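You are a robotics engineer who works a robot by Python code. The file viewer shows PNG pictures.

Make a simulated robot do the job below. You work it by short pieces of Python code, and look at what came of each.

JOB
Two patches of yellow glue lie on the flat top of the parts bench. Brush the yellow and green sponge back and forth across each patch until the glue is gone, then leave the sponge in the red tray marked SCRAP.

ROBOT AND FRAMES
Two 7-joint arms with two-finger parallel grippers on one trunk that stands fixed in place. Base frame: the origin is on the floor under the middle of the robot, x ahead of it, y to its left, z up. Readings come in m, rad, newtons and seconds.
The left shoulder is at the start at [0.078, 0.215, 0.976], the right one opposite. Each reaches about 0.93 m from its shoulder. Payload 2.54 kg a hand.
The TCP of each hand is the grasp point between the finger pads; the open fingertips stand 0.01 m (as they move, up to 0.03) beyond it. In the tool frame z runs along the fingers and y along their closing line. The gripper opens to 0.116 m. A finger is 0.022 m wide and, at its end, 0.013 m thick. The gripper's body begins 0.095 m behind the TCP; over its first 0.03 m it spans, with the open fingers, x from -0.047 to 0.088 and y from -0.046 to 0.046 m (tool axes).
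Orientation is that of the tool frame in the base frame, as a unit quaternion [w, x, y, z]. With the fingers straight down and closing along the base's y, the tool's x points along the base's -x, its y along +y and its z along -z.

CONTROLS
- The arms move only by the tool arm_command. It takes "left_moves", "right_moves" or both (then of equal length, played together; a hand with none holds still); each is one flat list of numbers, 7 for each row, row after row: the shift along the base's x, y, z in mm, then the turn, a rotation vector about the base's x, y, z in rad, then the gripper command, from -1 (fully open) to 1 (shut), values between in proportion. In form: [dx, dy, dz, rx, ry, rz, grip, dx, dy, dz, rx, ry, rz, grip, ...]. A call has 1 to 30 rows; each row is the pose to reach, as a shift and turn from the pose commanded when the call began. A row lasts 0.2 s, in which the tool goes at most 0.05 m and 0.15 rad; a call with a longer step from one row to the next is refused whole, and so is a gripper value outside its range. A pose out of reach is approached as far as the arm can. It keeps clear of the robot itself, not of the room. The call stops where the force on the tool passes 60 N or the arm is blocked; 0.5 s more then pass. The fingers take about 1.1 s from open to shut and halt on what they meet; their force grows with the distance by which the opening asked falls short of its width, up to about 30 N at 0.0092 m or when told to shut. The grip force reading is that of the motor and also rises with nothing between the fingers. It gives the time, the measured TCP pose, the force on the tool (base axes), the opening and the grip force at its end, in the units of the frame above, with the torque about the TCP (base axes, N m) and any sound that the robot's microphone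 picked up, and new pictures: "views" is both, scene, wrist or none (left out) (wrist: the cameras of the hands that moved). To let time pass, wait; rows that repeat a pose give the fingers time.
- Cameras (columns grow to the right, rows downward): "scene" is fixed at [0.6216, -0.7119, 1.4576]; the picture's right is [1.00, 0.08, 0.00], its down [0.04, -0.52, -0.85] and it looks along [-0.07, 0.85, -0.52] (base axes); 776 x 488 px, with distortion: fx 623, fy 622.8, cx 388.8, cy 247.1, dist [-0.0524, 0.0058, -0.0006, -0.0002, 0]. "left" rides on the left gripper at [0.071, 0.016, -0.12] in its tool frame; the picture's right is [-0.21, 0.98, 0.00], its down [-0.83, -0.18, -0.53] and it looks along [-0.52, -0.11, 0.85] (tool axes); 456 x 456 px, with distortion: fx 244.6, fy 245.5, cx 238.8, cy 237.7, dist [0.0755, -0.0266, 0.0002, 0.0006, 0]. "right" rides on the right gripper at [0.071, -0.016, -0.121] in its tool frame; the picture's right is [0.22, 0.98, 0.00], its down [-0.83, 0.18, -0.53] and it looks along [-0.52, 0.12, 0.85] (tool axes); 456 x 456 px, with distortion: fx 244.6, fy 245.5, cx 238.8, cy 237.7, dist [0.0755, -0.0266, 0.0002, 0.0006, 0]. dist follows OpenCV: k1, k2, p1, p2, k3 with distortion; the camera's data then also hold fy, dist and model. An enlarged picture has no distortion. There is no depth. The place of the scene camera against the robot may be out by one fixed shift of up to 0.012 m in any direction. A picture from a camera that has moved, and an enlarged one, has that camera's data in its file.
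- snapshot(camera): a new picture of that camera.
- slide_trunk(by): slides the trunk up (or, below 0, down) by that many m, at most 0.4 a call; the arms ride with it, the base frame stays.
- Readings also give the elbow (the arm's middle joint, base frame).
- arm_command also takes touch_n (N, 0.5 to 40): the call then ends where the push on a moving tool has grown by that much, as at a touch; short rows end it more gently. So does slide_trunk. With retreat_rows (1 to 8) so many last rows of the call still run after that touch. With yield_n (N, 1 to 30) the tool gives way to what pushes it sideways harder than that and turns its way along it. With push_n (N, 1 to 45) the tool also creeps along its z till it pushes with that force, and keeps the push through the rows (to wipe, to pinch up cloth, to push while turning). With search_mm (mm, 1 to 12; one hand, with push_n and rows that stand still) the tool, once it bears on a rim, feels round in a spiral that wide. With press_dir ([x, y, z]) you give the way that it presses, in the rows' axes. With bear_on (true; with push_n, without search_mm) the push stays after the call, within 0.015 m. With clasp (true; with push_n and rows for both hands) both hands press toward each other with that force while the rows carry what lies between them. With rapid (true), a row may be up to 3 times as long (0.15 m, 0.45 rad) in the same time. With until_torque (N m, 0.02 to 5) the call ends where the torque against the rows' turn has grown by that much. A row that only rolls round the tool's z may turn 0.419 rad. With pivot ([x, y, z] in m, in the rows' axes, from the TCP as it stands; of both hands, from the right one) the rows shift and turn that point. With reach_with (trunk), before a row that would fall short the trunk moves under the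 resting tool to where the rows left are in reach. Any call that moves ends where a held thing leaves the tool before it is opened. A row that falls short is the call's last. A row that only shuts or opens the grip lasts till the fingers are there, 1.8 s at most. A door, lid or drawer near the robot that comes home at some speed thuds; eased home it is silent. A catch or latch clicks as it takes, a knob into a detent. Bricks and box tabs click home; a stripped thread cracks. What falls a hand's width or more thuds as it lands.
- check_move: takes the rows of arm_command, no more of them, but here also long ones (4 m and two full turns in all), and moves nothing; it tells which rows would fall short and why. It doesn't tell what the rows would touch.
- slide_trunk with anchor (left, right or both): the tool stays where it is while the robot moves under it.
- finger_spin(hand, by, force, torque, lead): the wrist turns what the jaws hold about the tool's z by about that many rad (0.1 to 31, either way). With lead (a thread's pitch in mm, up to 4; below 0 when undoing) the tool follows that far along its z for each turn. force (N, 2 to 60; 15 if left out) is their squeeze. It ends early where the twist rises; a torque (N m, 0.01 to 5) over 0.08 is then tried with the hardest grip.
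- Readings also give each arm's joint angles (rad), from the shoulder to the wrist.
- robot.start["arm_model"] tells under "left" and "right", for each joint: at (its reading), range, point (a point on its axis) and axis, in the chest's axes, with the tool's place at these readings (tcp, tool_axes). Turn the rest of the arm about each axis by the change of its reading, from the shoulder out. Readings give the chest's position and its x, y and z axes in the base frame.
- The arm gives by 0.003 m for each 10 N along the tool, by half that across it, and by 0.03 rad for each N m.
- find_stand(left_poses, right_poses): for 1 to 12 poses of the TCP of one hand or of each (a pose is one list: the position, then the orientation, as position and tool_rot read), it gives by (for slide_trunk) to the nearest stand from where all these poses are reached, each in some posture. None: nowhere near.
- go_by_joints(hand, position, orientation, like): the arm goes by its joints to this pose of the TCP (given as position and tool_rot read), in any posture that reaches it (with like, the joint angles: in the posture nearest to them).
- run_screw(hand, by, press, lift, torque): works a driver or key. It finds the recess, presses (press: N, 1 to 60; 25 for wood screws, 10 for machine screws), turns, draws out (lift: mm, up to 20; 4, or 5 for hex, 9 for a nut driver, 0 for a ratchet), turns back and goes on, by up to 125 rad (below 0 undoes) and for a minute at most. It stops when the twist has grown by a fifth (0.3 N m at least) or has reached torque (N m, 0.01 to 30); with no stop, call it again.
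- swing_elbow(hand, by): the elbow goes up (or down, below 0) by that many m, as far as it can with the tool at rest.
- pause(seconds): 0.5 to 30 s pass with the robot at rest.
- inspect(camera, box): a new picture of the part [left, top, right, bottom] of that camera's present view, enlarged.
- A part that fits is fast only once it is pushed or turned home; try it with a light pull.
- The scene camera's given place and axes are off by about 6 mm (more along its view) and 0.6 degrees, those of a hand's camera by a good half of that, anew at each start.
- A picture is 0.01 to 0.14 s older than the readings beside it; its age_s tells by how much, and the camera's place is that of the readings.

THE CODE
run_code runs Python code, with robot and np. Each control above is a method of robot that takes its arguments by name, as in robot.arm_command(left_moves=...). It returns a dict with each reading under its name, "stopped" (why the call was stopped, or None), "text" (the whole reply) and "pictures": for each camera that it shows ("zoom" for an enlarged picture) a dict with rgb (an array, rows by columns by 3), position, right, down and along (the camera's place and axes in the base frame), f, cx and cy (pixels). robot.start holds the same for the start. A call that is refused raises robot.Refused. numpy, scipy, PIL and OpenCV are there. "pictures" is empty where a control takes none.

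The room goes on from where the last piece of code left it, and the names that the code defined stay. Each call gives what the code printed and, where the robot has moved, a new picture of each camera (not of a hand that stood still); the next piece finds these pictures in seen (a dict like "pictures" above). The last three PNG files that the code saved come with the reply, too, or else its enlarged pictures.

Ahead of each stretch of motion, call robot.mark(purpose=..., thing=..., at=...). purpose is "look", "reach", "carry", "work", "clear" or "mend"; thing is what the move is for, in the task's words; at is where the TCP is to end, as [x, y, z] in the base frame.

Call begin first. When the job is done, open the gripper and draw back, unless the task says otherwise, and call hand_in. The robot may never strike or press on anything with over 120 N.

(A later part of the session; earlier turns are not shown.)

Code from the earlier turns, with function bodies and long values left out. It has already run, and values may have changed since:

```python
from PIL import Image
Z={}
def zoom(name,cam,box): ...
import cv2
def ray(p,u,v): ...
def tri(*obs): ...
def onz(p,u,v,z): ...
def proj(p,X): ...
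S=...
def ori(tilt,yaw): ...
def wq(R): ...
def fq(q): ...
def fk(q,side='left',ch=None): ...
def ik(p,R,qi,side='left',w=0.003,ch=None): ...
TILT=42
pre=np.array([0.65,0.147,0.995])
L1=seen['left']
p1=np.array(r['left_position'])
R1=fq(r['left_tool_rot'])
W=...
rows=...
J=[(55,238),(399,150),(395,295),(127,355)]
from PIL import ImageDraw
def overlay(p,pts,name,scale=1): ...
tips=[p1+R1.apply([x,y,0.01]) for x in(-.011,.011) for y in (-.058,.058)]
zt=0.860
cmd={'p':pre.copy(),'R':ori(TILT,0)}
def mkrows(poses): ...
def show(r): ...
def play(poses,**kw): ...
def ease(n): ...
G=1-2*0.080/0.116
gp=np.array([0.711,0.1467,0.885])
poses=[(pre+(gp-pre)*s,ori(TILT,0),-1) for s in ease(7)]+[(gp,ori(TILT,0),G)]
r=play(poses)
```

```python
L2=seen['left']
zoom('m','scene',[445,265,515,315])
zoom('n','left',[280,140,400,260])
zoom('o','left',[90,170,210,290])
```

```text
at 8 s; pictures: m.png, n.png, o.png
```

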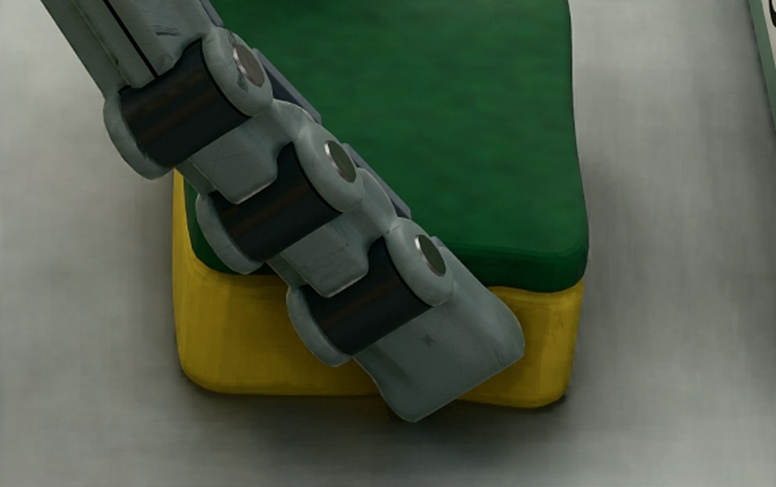

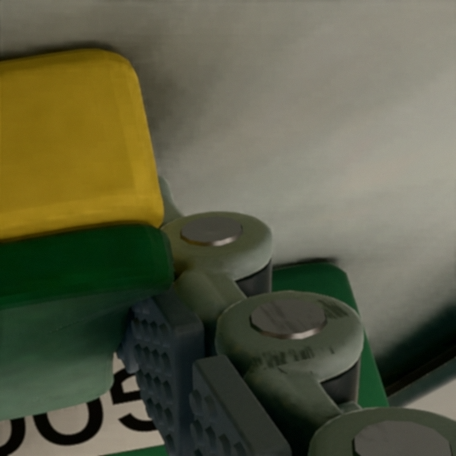

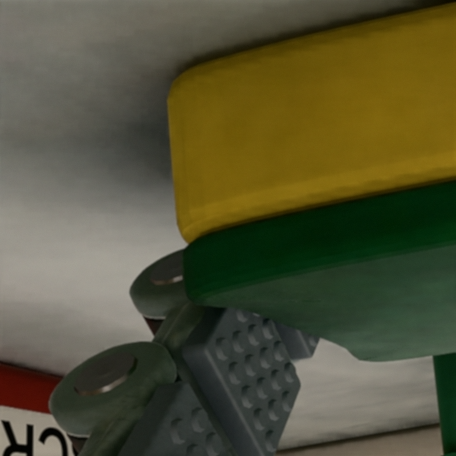

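```python
def onax(p,u,v,ax,val):
    o,d=ray(p,u,v);return (o+d*(val-o[ax])/d[ax]).round(4)
for x in (0.71,0.715,0.72): print(onax(Z['n'],163,176,0,x))
# scene: local reference = sponge's near bottom edge before the grip
ref=onz(Z['b'],420,428,zt);print('ref',ref, onz(Z['b'],335,423,zt),onz(Z['b'],507,430,zt))
for dy in (-0.003,-0.005,-0.007,-0.009):
    print(dy,onax(Z['m'],413,422,1,ref[1]+dy),onax(Z['m'],524,355,1,ref[1]+dy))
print('shadow',onz(Z['m'],400,420,zt),onz(Z['m'],400,440,zt))
print(onz(Z['m'],200,390,zt),onz(Z['m'],540,408,zt),onz(Z['m'],370,396,zt))
print(onz(Z['n'],128,48,zt),onz(Z['o'],168,75,zt))
print(tri((Z['n'],130,44),(Z['j'],375,62),(Z['e'],222,195)),tri((Z['o'],166,72),(Z['j'],50,145),(Z['e'],84,217)))
im=Z['m']['rgb'].astype(float);im=(255*(im/255)**0.5).astype(np.uint8)
Image.fromarray(im[300:487,280:600]).resize((1280,748),Image.BICUBIC).save('o1.png')
```

```text
[0.71   0.1961 0.8691]
[0.715  0.1974 0.8669]
[0.72   0.1987 0.8646]
ref [0.6958 0.0936 0.86  ] [0.6639 0.0941 0.86  ] [0.7284 0.0951 0.86  ]
-0.003 [0.7034 0.0906 0.8584] [0.7202 0.0906 0.873 ]
-0.005 [0.7032 0.0886 0.8599] [0.7199 0.0886 0.8745]
-0.007 [0.703  0.0866 0.8614] [0.7197 0.0866 0.8759]
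-0.009 [0.7028 0.0846 0.8629] [0.7194 0.0846 0.8774]
shadow [0.7011 0.0888 0.86  ] [0.7009 0.0834 0.86  ]
[0.6687 0.0942 0.86  ] [0.7241 0.094  0.86  ] [0.6965 0.0949 0.86  ]
[0.6888 0.1904 0.86  ] [0.6871 0.0972 0.86  ]
(array([0.6849, 0.1925, 0.8598]), [0.003, 0.0017, 0.0013]) (array([0.6787, 0.1025, 0.8649]), [0.0005, 0.0005, 0.001])
at 8 s; pictures: o1.png
```

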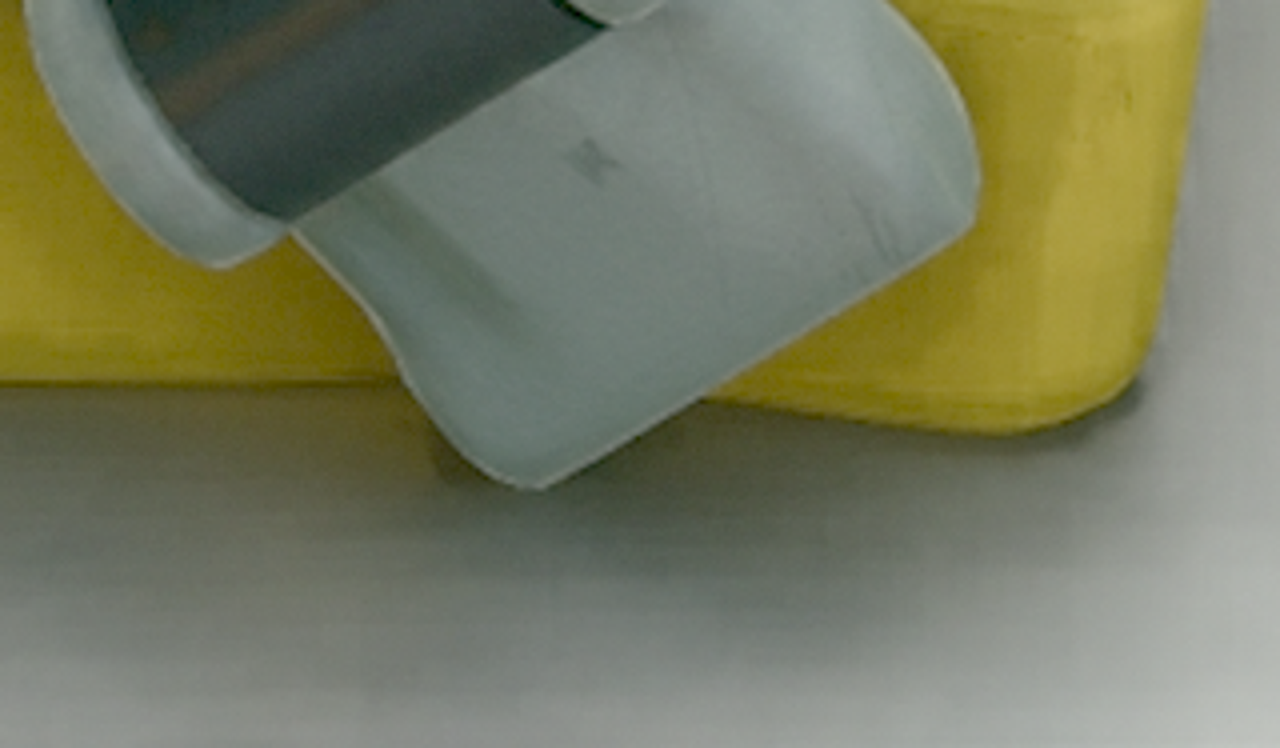

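```python
gw=lambda w:1-2*w/0.116
gp2=np.array([0.705,0.1467,0.8915])
robot.mark(purpose='mend',thing='yellow and green sponge',at=gp2.tolist())
G=gw(0.070)
r=play([(gp,ori(TILT,0),gw(0.099)),(gp2,ori(TILT,0),gw(0.099)),(gp2,ori(TILT,0),G)])
zoom('m','scene',[445,265,515,315])
zoom('n','left',[110,110,390,290])
```

```text
stopped None
time: 10.7
left_position: [0.7038, 0.1467, 0.8944]
left_tool_rot: [0.362, 0.001, 0.932, -0.002]
left_force: [-0.9, -0.8, 4.3]
left_torque: [0.01, -0.02, 0.02]
left_grip_width: 0.072
left_grip_force: 7.3
left_joint angles: [1.998, 0.672, -1.885, 1.716, 1.225, -1.117, 1.164]
left_elbow: [0.3392, 0.4213, 1.088]
left joints allow a turn about the tool's z of: [4.189, -1.92]
chest position: [0.0481, 0.0002, 0.976]
at 11 s; pictures: scene, left, m.png, n.png
```

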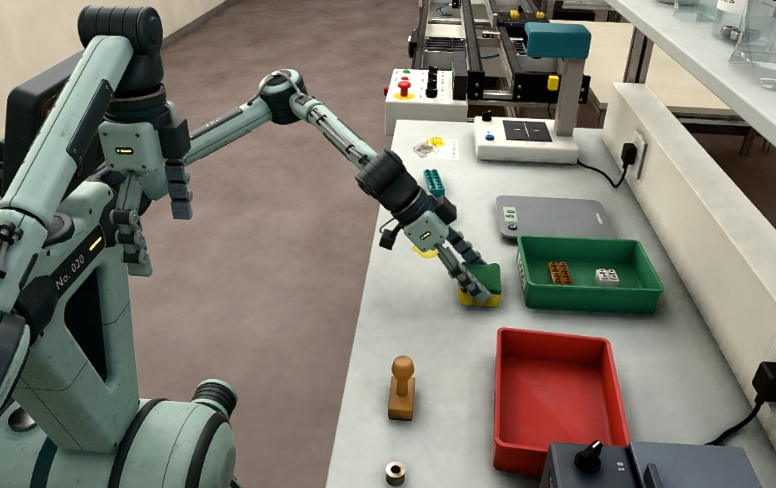

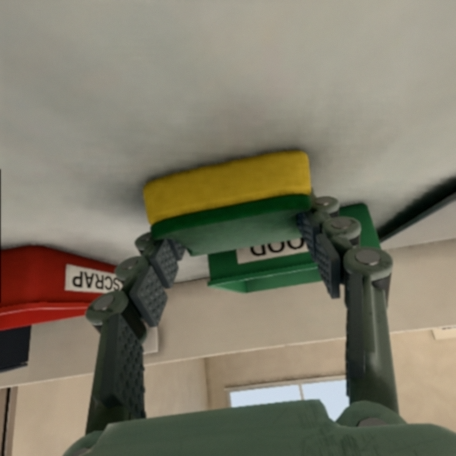

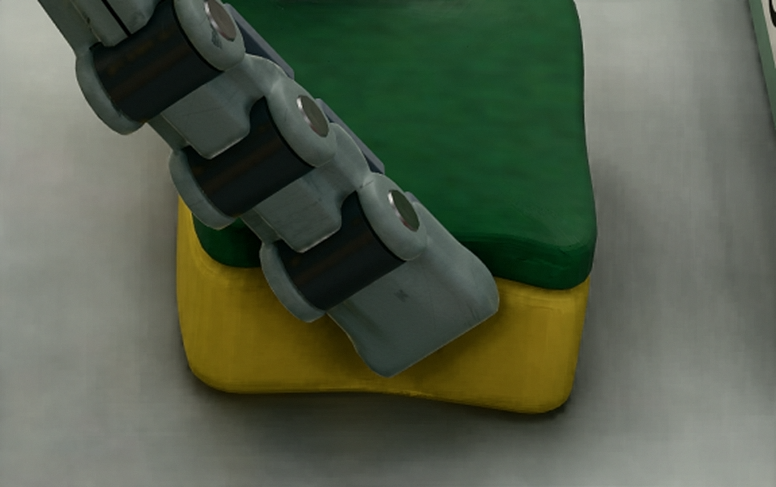

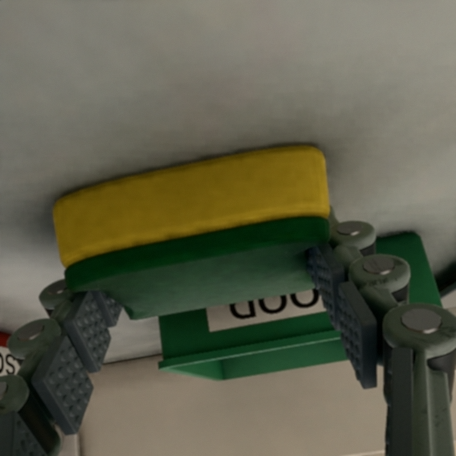

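```python
def bez(P,s):
    P=[np.array(p,float) for p in P]
    while len(P)>1: P=[P[i]*(1-s)+P[i+1]*s for i in range(len(P)-1)]
    return P[0]
w1=np.array([0.665,0.265,0.8925])
robot.mark(purpose='carry',thing='sponge to the near patch of glue',at=w1.tolist())
up=np.array([0,0,1.])
poses=[(bez([gp2,gp2+up*.045,w1+up*.045,w1],s),ori(TILT,0),G) for s in ease(9)]
r=play(poses)
zoom('m','scene',[390,190,510,280])
```

```text
stopped None
time: 13.0
left_position: [0.6632, 0.264, 0.896]
left_tool_rot: [0.36, 0.0, 0.933, 0.0]
left_force: [1.3, -1.9, 2.9]
left_torque: [-0.02, -0.05, -0.03]
left_grip_width: 0.0716
left_grip_force: 6.4
left_joint angles: [2.054, 1.009, -1.909, 1.876, 1.246, -1.098, 0.97]
left_elbow: [0.2595, 0.5, 1.0666]
left joints allow a turn about the tool's z of: [4.014, -2.094]
chest position: [0.0478, 0.0012, 0.9775]
at 14 s; pictures: scene, left, m.png
```

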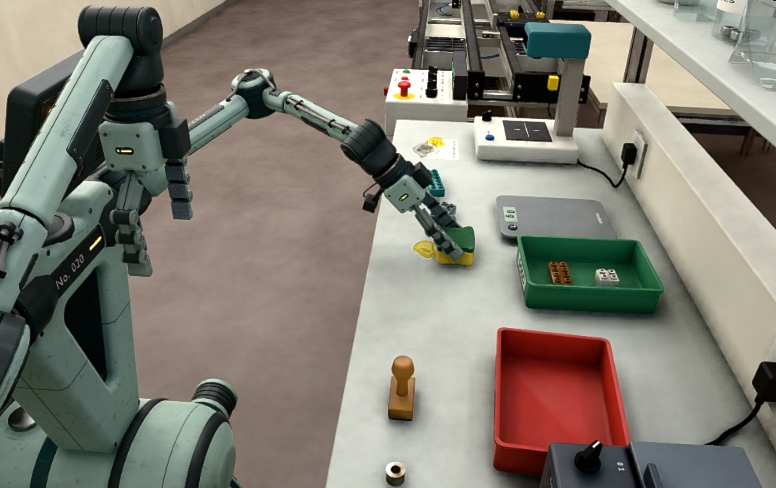

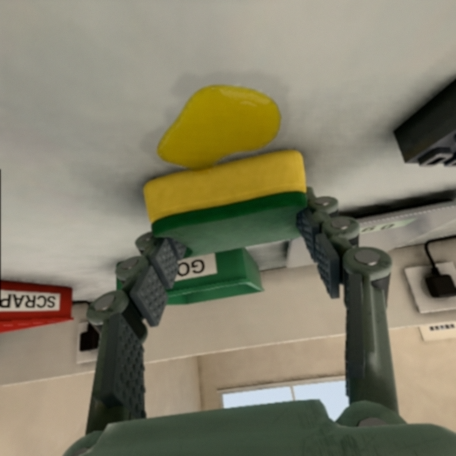

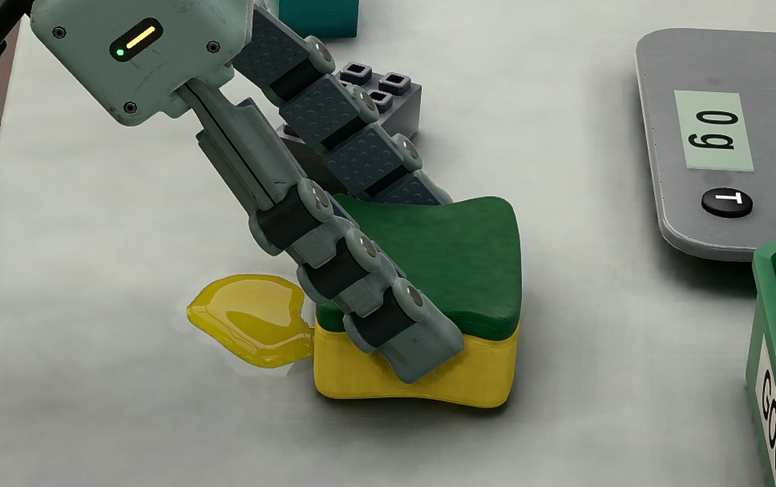

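```python
robot.mark(purpose='work',thing='near patch of yellow glue',at=w1.tolist())
def strokes(pts,R,n=6):
    poses=[];a=cmd['p'].copy()
    for b in pts:
        b=np.array([b[0],b[1],a[2]])
        poses+=[(a+(b-a)*s,R,G) for s in ease(n)];a=b
    return poses
r=play(strokes([(0.560,0.265),(0.668,0.265),(0.560,0.265),(0.675,0.265)],ori(TILT,0)),push_n=5,press_dir=[0,0,-1])
zoom('m','scene',[370,190,510,290])
```

```text
stopped None
time: 18.9
left_position: [0.6719, 0.2655, 0.8932]
left_tool_rot: [0.357, 0.0, 0.934, 0.002]
left_force: [-3.0, -0.4, 4.6]
left_torque: [0.0, 0.04, 0.0]
left_grip_width: 0.0722
left_grip_force: 6.3
left_joint angles: [1.915, 1.007, -1.749, 1.84, 1.208, -1.155, 0.93]
left_elbow: [0.2714, 0.5, 1.0407]
left joints allow a turn about the tool's z of: [4.014, -2.094]
chest position: [0.0475, 0.0013, 0.9775]
at 19 s; pictures: scene, left, m.png
```

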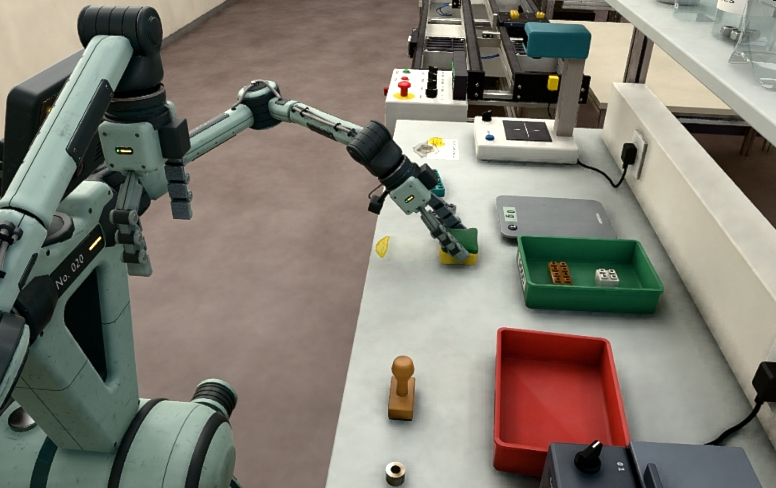

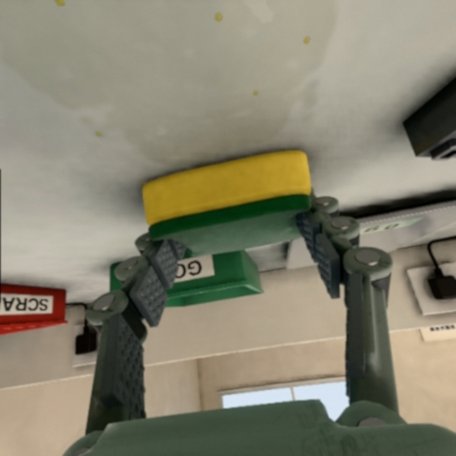

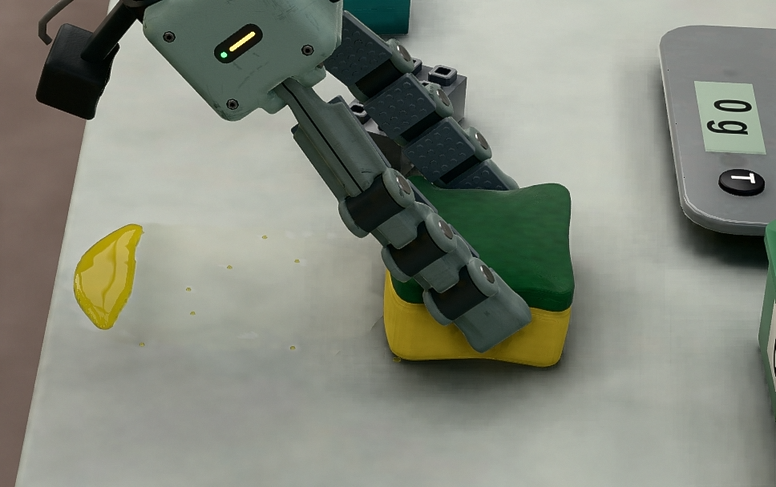

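```python
L3=seen['left']
off=np.array([0.017,0.005,0])
print('remnant',[onz(Z['m'],*q,zt)+off for q in [(73,288),(135,224),(143,230),(105,330),(133,285)]])
print('edge',[onz(Z['m'],*q,zt)+off for q in [(67,224),(54,288),(46,330),(20,460)]])
print('sponge',[onz(Z['m'],*q,zt)+off for q in [(388,358),(562,367)]])
print('drops',[onz(Z['m'],*q,zt)+off for q in [(265,237),(297,261),(230,267),(189,289),(193,313),(142,344),(293,348)]])
print('drops hand',[onz(L3,*q,zt) for q in [(307,40),(256,93),(219,17),(60,2),(98,133),(143,184),(305,149)]])
zoom('p','scene',[360,220,450,275])
zoom('q','left',[0,0,456,228])
```

```text
remnant [array([0.5324, 0.2575, 0.86  ]), array([0.5516, 0.3068, 0.86  ]), array([0.5551, 0.3025, 0.86  ]), array([0.5471, 0.2292, 0.86  ]), array([0.5547, 0.2615, 0.86  ])]
edge [array([0.5252, 0.3045, 0.86  ]), array([0.5253, 0.2569, 0.86  ]), array([0.5255, 0.2273, 0.86  ]), array([0.5258, 0.1436, 0.86  ])]
sponge [array([0.6511, 0.219 , 0.86  ]), array([0.7138, 0.2183, 0.86  ])]
drops [array([0.6025, 0.3011, 0.86  ]), array([0.6155, 0.2842, 0.86  ]), array([0.5903, 0.2777, 0.86  ]), array([0.5759, 0.2604, 0.86  ]), array([0.5786, 0.2436, 0.86  ]), array([0.5615, 0.2208, 0.86  ]), array([0.6165, 0.2228, 0.86  ])]
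drops hand [array([0.6014, 0.3022, 0.86  ]), array([0.6154, 0.2851, 0.86  ]), array([0.5887, 0.2774, 0.86  ]), array([0.5767, 0.2415, 0.86  ]), array([0.6159, 0.221 , 0.86  ]), array([0.6569, 0.2165, 0.86  ]), array([0.6581, 0.3077, 0.86  ])]
at 19 s; pictures: p.png, q.png
```

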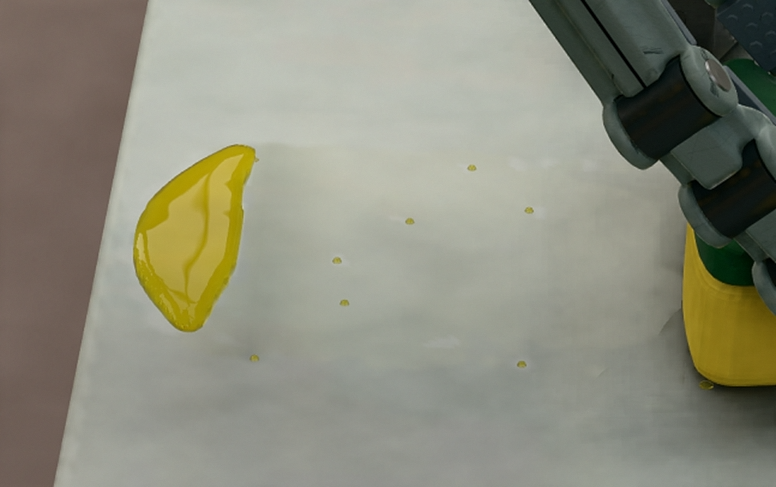

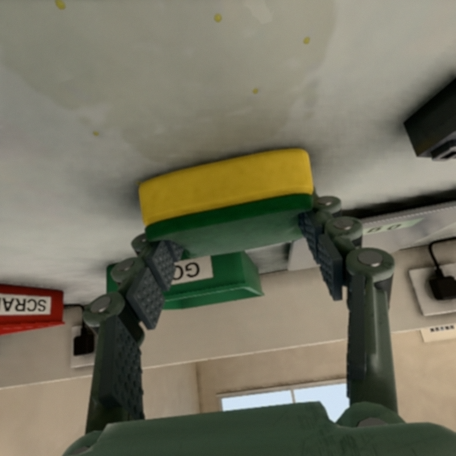

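```python
cmd['p']=np.array([0.675,0.265,0.8905])
a0=cmd['p'].copy();w2=np.array([0.483,0.269,0.899])
robot.mark(purpose='mend',thing='near patch of yellow glue',at=w2.tolist())
poses=[(bez([a0,a0+up*.055,w2+up*.045,w2],s),ori(TILT,0),G) for s in ease(10)]
print(robot.check_move(left_moves=mkrows(poses))['text'])
if 'every row' in robot.check_move(left_moves=mkrows(poses))['text']:
    r=play(poses)
    zoom('p','scene',[320,200,450,285])
```

```text
every row is in reach
stopped None
time: 21.4
left_position: [0.4831, 0.2702, 0.9001]
left_tool_rot: [0.358, -0.001, 0.934, 0.003]
left_force: [0.5, -0.1, 0.5]
left_torque: [0.01, -0.02, 0.0]
left_grip_width: 0.0712
left_grip_force: 4.3
left_joint angles: [2.063, 1.388, -1.691, 2.449, 1.262, -1.386, 1.094]
left_elbow: [0.153, 0.5566, 1.0129]
left joints allow a turn about the tool's z of: [4.014, -1.92]
chest position: [0.0475, 0.0001, 0.9761]
at 22 s; pictures: scene, left, p.png
```

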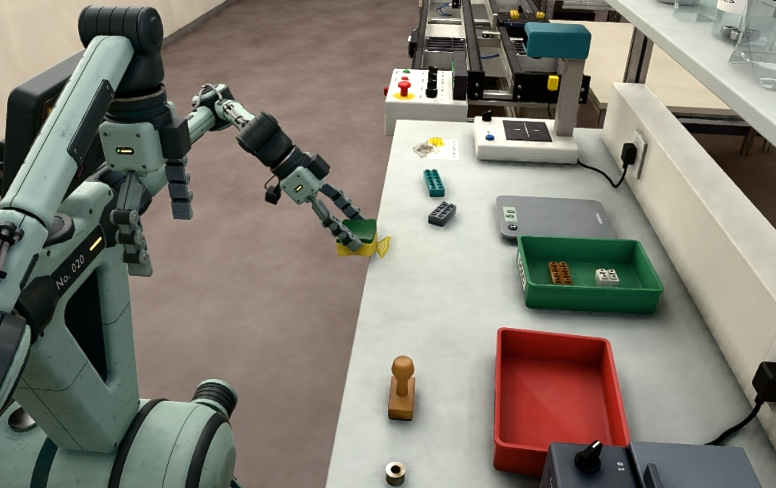

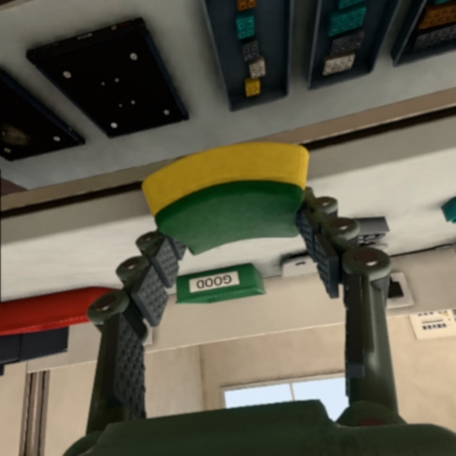

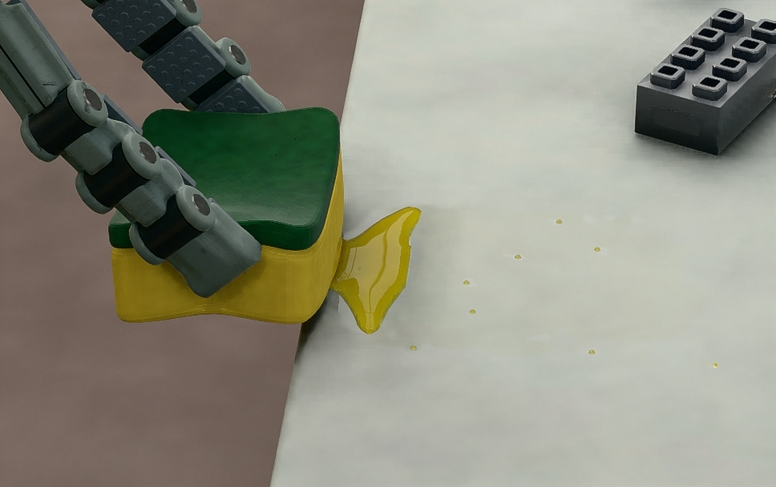

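```python
w3=np.array([0.64,0.267,0.8905])
robot.mark(purpose='work',thing='near patch of yellow glue',at=w3.tolist())
n=28;poses=[]
v=np.interp(np.arange(n),[0,3,12,20,25,27],[1.5,3,4,9,8,3]);s=np.cumsum(v)/v.sum()
for si in s:
    p=w2+(w3-w2)*si;p[2]=np.interp(p[0],[0.483,0.495,0.535,0.64],[0.899,0.896,0.8912,0.8905]);poses.append((p,ori(TILT,0),G))
r=play(poses)
zoom('p','scene',[360,200,510,290])
```

```text
stopped None
time: 27.5
left_position: [0.6382, 0.268, 0.8935]
left_tool_rot: [0.358, -0.002, 0.934, 0.003]
left_force: [-1.5, 0.6, 4.5]
left_torque: [-0.05, -0.01, -0.02]
left_grip_width: 0.072
left_grip_force: 6.8
left_joint angles: [1.93, 1.08, -1.737, 1.965, 1.196, -1.197, 0.972]
left_elbow: [0.2509, 0.5133, 1.0393]
left joints allow a turn about the tool's z of: [4.014, -2.094]
chest position: [0.0472, -0.0001, 0.9761]
at 28 s; pictures: scene, left, p.png
```

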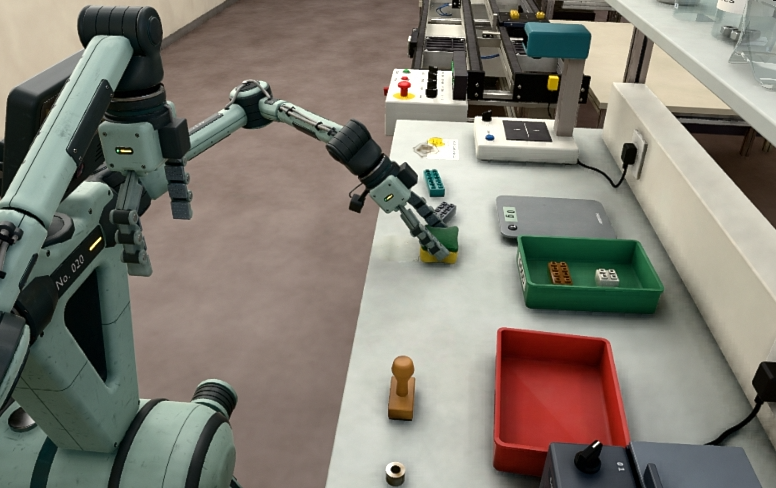

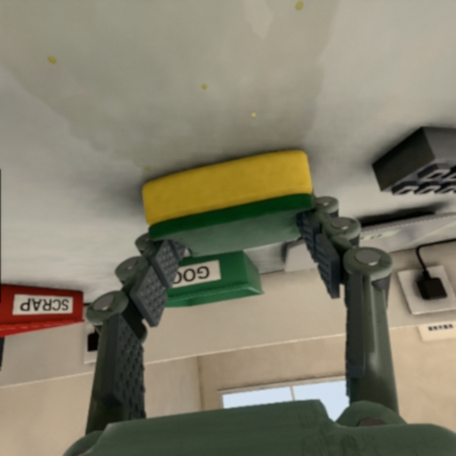

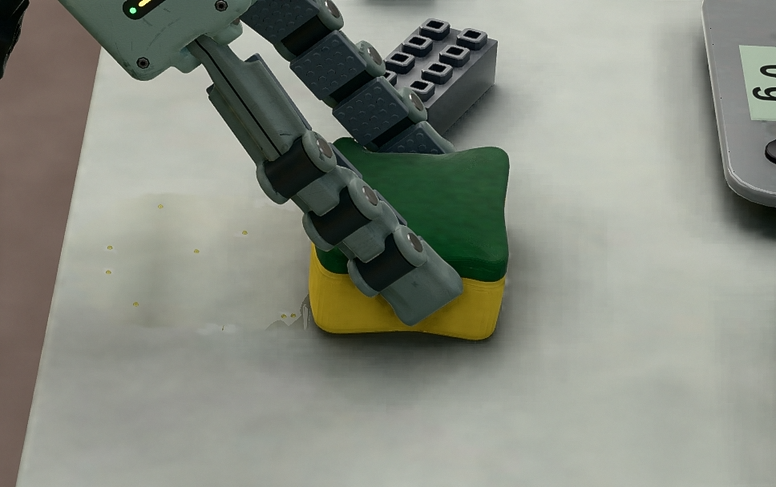

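```python
zoom('p','scene',[360,220,480,280])
zoom('q','left',[0,0,456,228])
def yel(p,name,gain=12):
    a=cv2.GaussianBlur(p['rgb'].astype(np.float32),(0,0),1.5)
    y=((a[...,0]+a[...,1])/2-a[...,2])/(a.mean(2)+1)*180
    Image.fromarray(np.clip((y-np.median(y))*gain+80,0,255).astype(np.uint8)).save(name)
yel(Z['p'],'y.png')
```

```text
at 28 s; pictures: p.png, q.png, y.png
```

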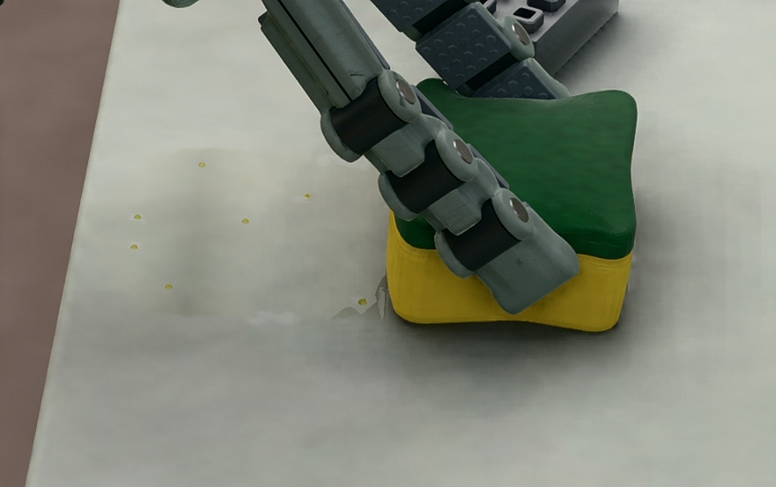

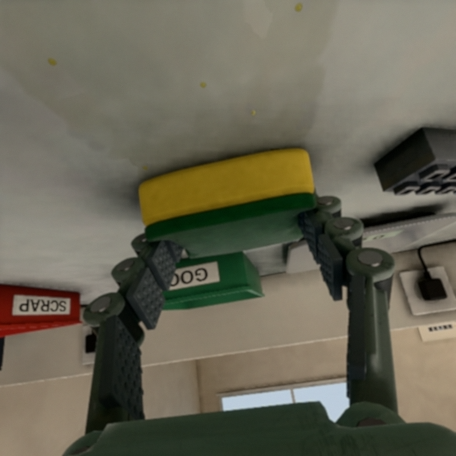

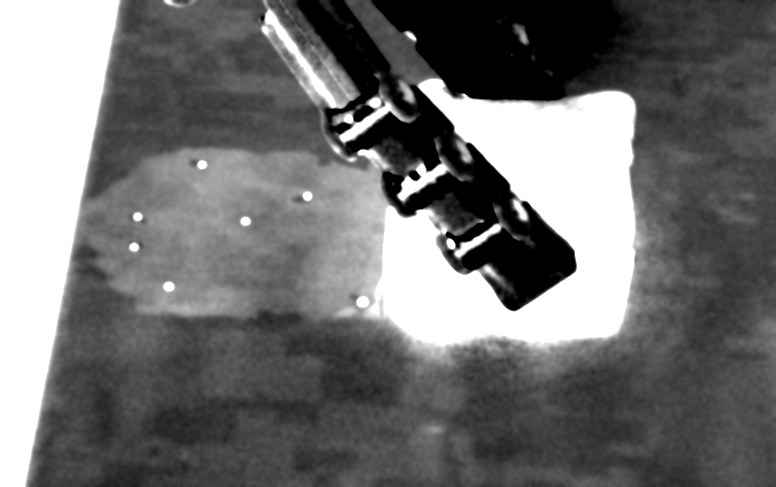

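```python
Z['p_before']=Z['p']
robot.mark(purpose='work',thing='near patch of yellow glue',at=[0.69,0.265,0.891])
r=play(strokes([(0.540,0.259),(0.665,0.259),(0.540,0.271),(0.690,0.265)],ori(TILT,0),n=7),push_n=6,press_dir=[0,0,-1])
zoom('p','scene',[360,220,480,280])
yel(Z['p'],'y.png')
```

```text
stopped None
time: 33.8
left_position: [0.6885, 0.2653, 0.8923]
left_tool_rot: [0.358, -0.002, 0.934, 0.003]
left_force: [-2.0, 0.7, 5.7]
left_torque: [0.03, 0.01, 0.01]
left_grip_width: 0.072
left_grip_force: 6.8
left_joint angles: [1.763, 0.981, -1.567, 1.784, 1.162, -1.215, 0.878]
left_elbow: [0.2866, 0.4981, 1.0164]
left joints allow a turn about the tool's z of: [4.014, -2.269]
chest position: [0.0471, -0.0001, 0.9761]
at 34 s; pictures: scene, left, p.png, y.png
```

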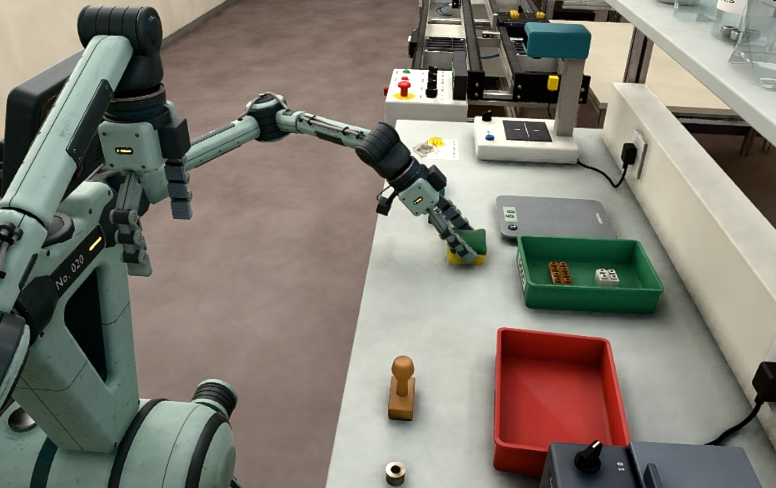

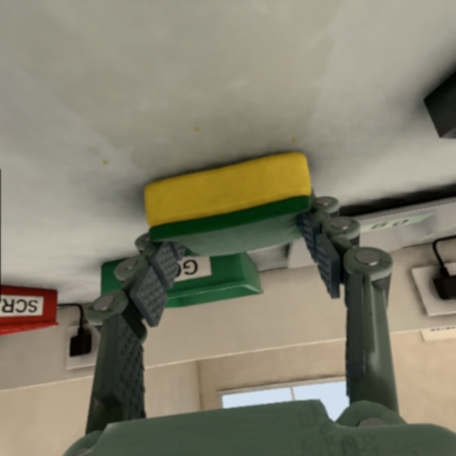

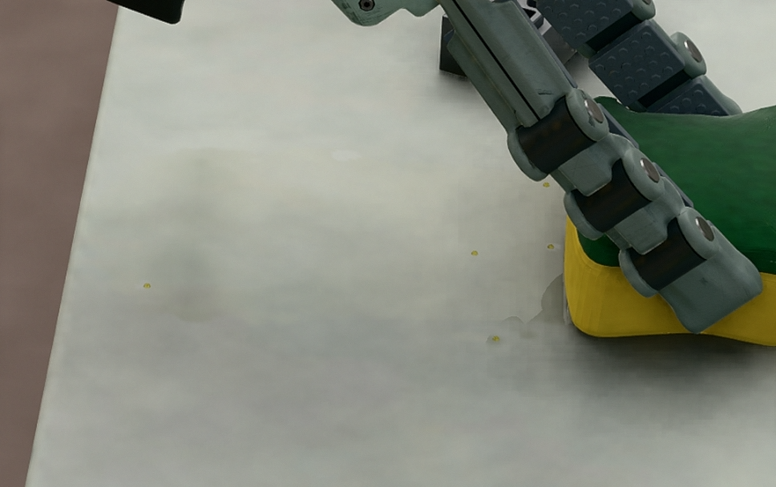

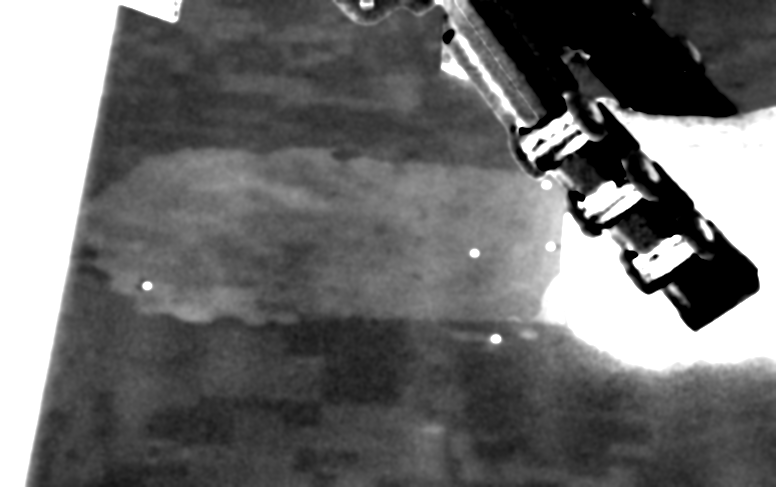

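```python
print([onz(Z['p'],*q,zt)+off for q in [(147,286),(495,339),(474,253),(550,246),(546,185)]])
cmd['p']=np.array([0.690,0.265,0.8895])
def lane(pts,R,n):
    # smooth stroke along a polyline, at the present height
    a=cmd['p'];P=np.array([[p[0],p[1],a[2]] for p in pts]);d=np.r_[0,np.cumsum(np.linalg.norm(np.diff(P,axis=0),axis=1))]
    return [(np.array([np.interp(s*d[-1],d,P[:,k]) for k in range(3)]),R,G) for s in ease(n)]
poses=lane([(0.69,0.265),(0.675,0.252),(0.65,0.247),(0.60,0.250),(0.54,0.256)],ori(TILT,0),15)+lane([(0.54,0.256),(0.60,0.270),(0.70,0.270)],ori(TILT,0),15)
r=play(poses,push_n=5,press_dir=[0,0,-1])
zoom('p','scene',[360,220,480,280])
yel(Z['p'],'y.png')
```

```text
[array([0.5482, 0.2332, 0.86  ]), array([0.645 , 0.2143, 0.86  ]), array([0.6383, 0.2582, 0.86  ]), array([0.6596, 0.2638, 0.86  ]), array([0.6582, 0.2973, 0.86  ])]
stopped None
time: 40.7
left_position: [0.698, 0.2691, 0.8924]
left_tool_rot: [0.358, -0.002, 0.934, 0.002]
left_force: [-2.4, 0.2, 4.8]
left_torque: [0.0, 0.01, -0.01]
left_grip_width: 0.072
left_grip_force: 6.8
left_joint angles: [1.684, 0.969, -1.468, 1.742, 1.143, -1.239, 0.831]
left_elbow: [0.2888, 0.4911, 1.0014]
left joints allow a turn about the tool's z of: [3.84, -2.269]
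chest position: [0.0472, 0.0, 0.9761]
at 41 s; pictures: scene, left, p.png, y.png
```

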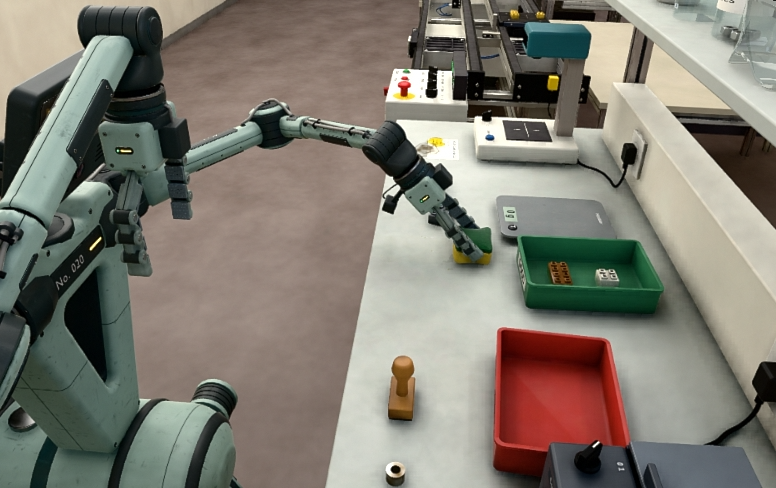

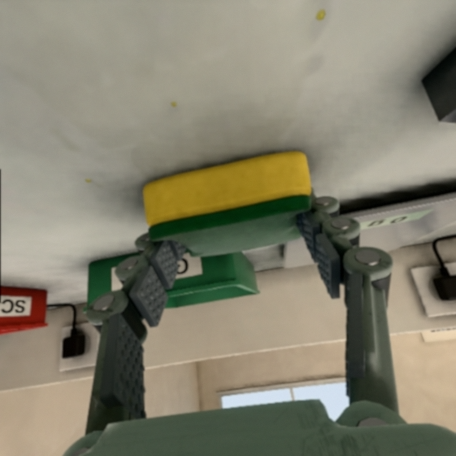

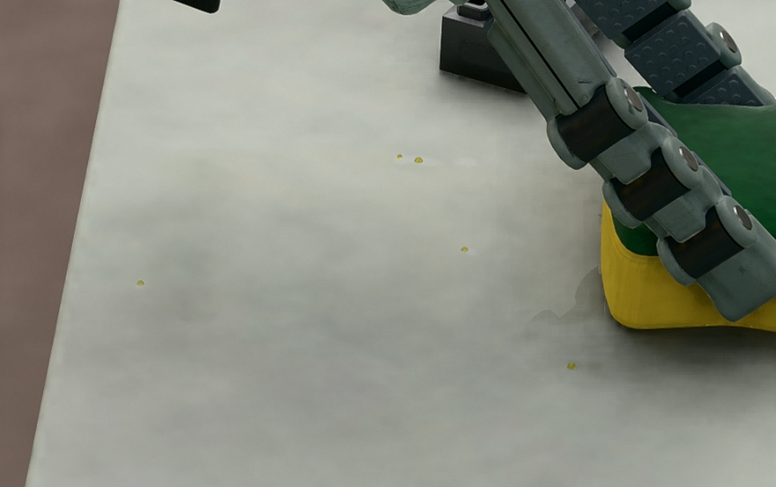

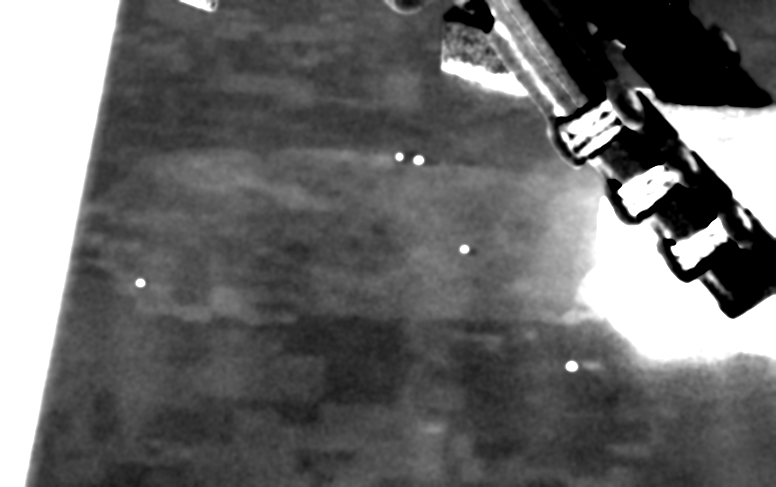

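```python
print([onz(Z['p'],*q,zt)+off for q in [(140,283),(571,366),(464,249),(399,156),(418,160)]])
print('brick',[onz(Z['p'],*q,zt)+off for q in [(441,69),(525,92)]],onz(seen['left'],422,82,zt),onz(L3,403,122,zt))
cmd['p']=np.array([0.700,0.270,0.890])
from scipy.interpolate import PchipInterpolator
def timed(keys,R):
    # keys: (row, x, y)
    K=np.array([(0,cmd['p'][0],cmd['p'][1])]+keys,float);f=PchipInterpolator(K[:,0],K[:,1:])
    return [(np.r_[f(i),cmd['p'][2]],R,G) for i in range(1,int(K[-1,0])+1)]
r=play(timed([(3,0.688,0.232),(10,0.655,0.231),(20,0.632,0.231),(26,0.598,0.233),(30,0.556,0.238)],ori(TILT,0)),push_n=5,press_dir=[0,0,-1])
zoom('p','scene',[360,215,520,295])
yel(Z['p'],'y.png')
```

```text
[array([0.5461, 0.2345, 0.86  ]), array([0.6656, 0.2027, 0.86  ]), array([0.6354, 0.2601, 0.86  ]), array([0.6151, 0.3102, 0.86  ]), array([0.6208, 0.3084, 0.86  ])]
brick [array([0.6258, 0.3634, 0.86  ]), array([0.6514, 0.3514, 0.86  ])] [0.6549 0.3535 0.86  ] [0.6551 0.354  0.86  ]
stopped None
time: 47.2
left_position: [0.5547, 0.2385, 0.8904]
left_tool_rot: [0.363, -0.002, 0.932, 0.001]
left_force: [3.1, -0.7, 4.9]
left_torque: [-0.03, -0.1, -0.02]
left_grip_width: 0.0716
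left_grip_force: 5.8
left_joint angles: [1.676, 1.162, -1.386, 2.257, 1.121, -1.422, 1.108]
left_elbow: [0.2323, 0.5318, 0.9958]
left joints allow a turn about the tool's z of: [4.189, -1.92]
chest position: [0.0473, 0.0, 0.9761]
at 48 s; pictures: scene, left, p.png, y.png
```

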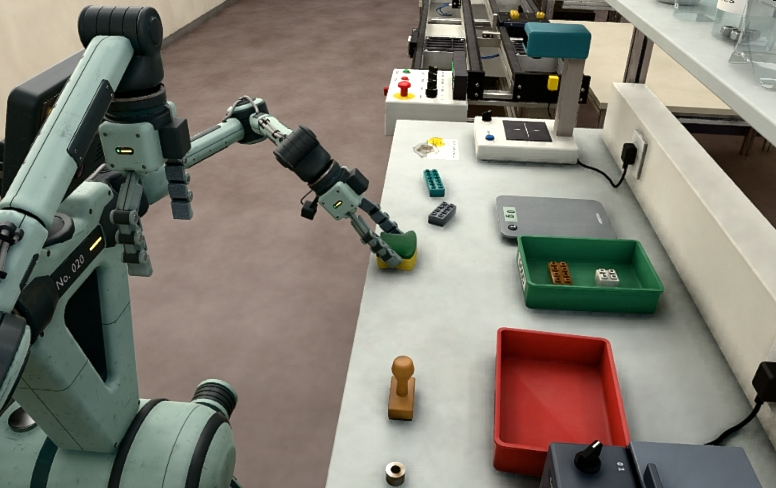

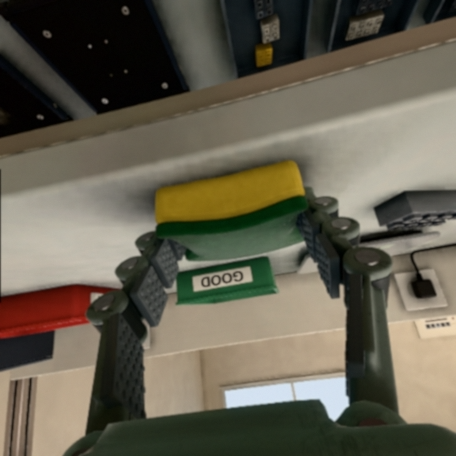

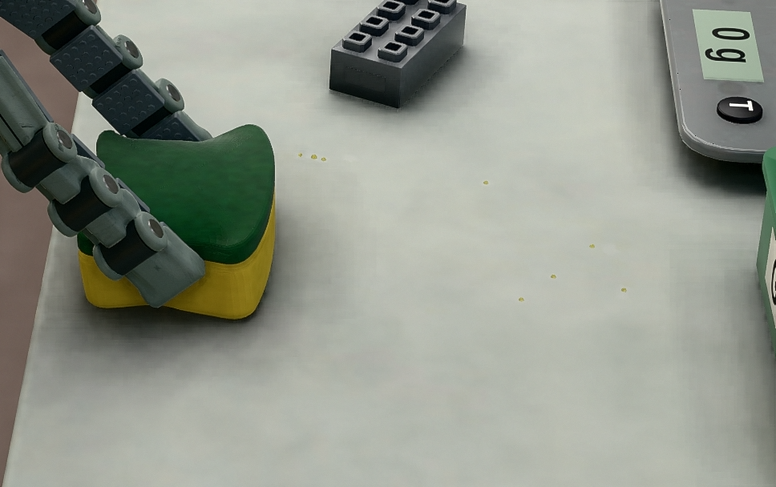

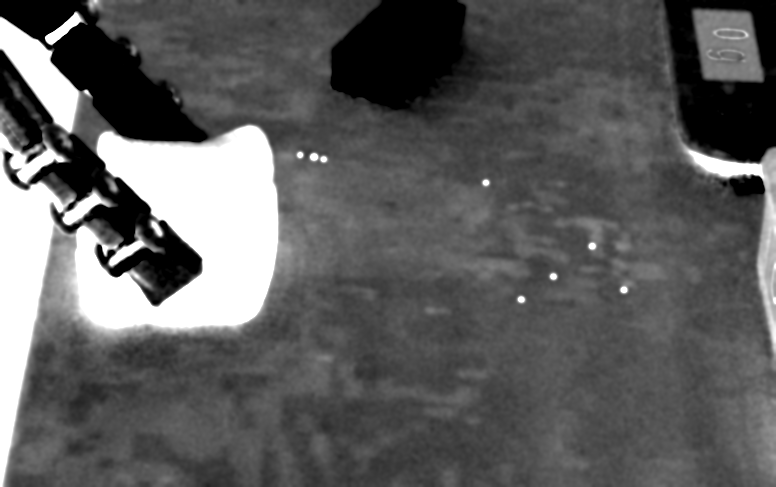

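```python
print([onz(Z['p'],*q,zt)+off for q in [(300,155),(324,159),(486,183),(592,246),(553,276),(521,299),(624,290)]])
print('scale',[onz(Z['p'],*q,zt+.012)+off for q in [(662,20),(678,130),(700,155),(760,163)]])
print('sponge',[onz(Z['p'],*q,zt)+off for q in [(88,305),(252,319)]])
zoom('m','scene',[365,220,435,280])
zoom('n','left',[110,110,390,290])
```

```text
[array([0.6156, 0.3093, 0.86  ]), array([0.6251, 0.307 , 0.86  ]), array([0.6877, 0.2941, 0.86  ]), array([0.7264, 0.2518, 0.86  ]), array([0.7113, 0.2299, 0.86  ]), array([0.6993, 0.2134, 0.86  ]), array([0.7367, 0.2226, 0.86  ])]
scale [array([0.7611, 0.4117, 0.872 ]), array([0.7615, 0.3204, 0.872 ]), array([0.7686, 0.3018, 0.872 ]), array([0.791 , 0.2977, 0.872 ])]
sponge [array([0.5436, 0.1963, 0.86  ]), array([0.603 , 0.1922, 0.86  ])]
at 48 s; pictures: m.png, n.png
```

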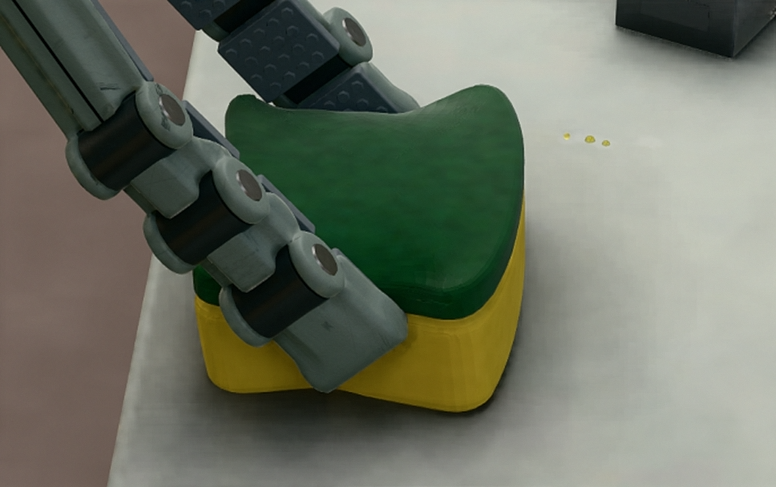

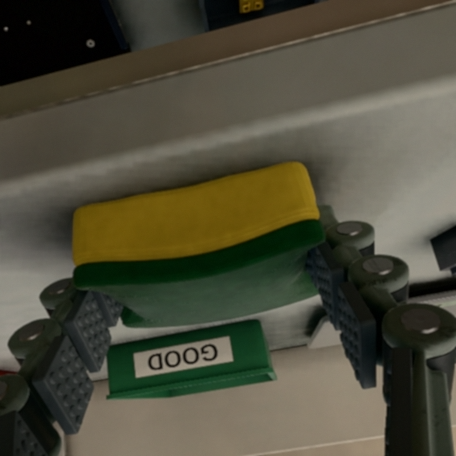

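```python
cmd['p']=np.array([0.556,0.238,0.888])
robot.mark(purpose='work',thing='near patch of yellow glue',at=[0.712,0.245,0.893])
r=play(timed([(10,0.566,0.265),(14,0.585,0.279),(30,0.628,0.279)],ori(TILT,0)),push_n=4,press_dir=[0,0,-1])
cmd['p']=np.array([0.628,0.279,cmd['p'][2]-0.0025])
if not r['stopped']:
    r=play(timed([(3,0.658,0.274),(12,0.685,0.266),(16,0.704,0.247),(30,0.712,0.243)],ori(TILT,0)),push_n=4,press_dir=[0,0,-1])
    cmd['p']=np.array([0.712,0.243,cmd['p'][2]-0.0025])
zoom('p','scene',[360,215,520,295])
yel(Z['p'],'y.png')
zoom('d2','scene',[385,110,505,200])
```

```text
stopped None
time: 54.2
left_position: [0.626, 0.2807, 0.8934]
left_tool_rot: [0.359, 0.0, 0.933, 0.0]
left_force: [-1.9, 0.2, 4.0]
left_torque: [0.0, -0.02, -0.01]
left_grip_width: 0.0724
left_grip_force: 7.1
left_joint angles: [1.632, 1.134, -1.37, 2.004, 1.136, -1.318, 0.897]
left_elbow: [0.2447, 0.5249, 0.9869]
left joints allow a turn about the tool's z of: [3.84, -2.094]
chest position: [0.0472, 0.0, 0.9761]
stopped None
time: 60.5
left_position: [0.7098, 0.2446, 0.8932]
left_tool_rot: [0.359, -0.001, 0.933, 0.002]
left_force: [-1.3, 0.7, 3.4]
left_torque: [0.02, 0.0, 0.04]
left_grip_width: 0.0724
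left_grip_force: 6.3
left_joint angles: [1.613, 0.887, -1.37, 1.707, 1.087, -1.295, 0.845]
left_elbow: [0.3157, 0.4724, 0.9873]
left joints allow a turn about the tool's z of: [3.84, -2.269]
chest position: [0.0472, 0.0001, 0.9761]
at 61 s; pictures: scene, left, p.png, y.png, d2.png
```

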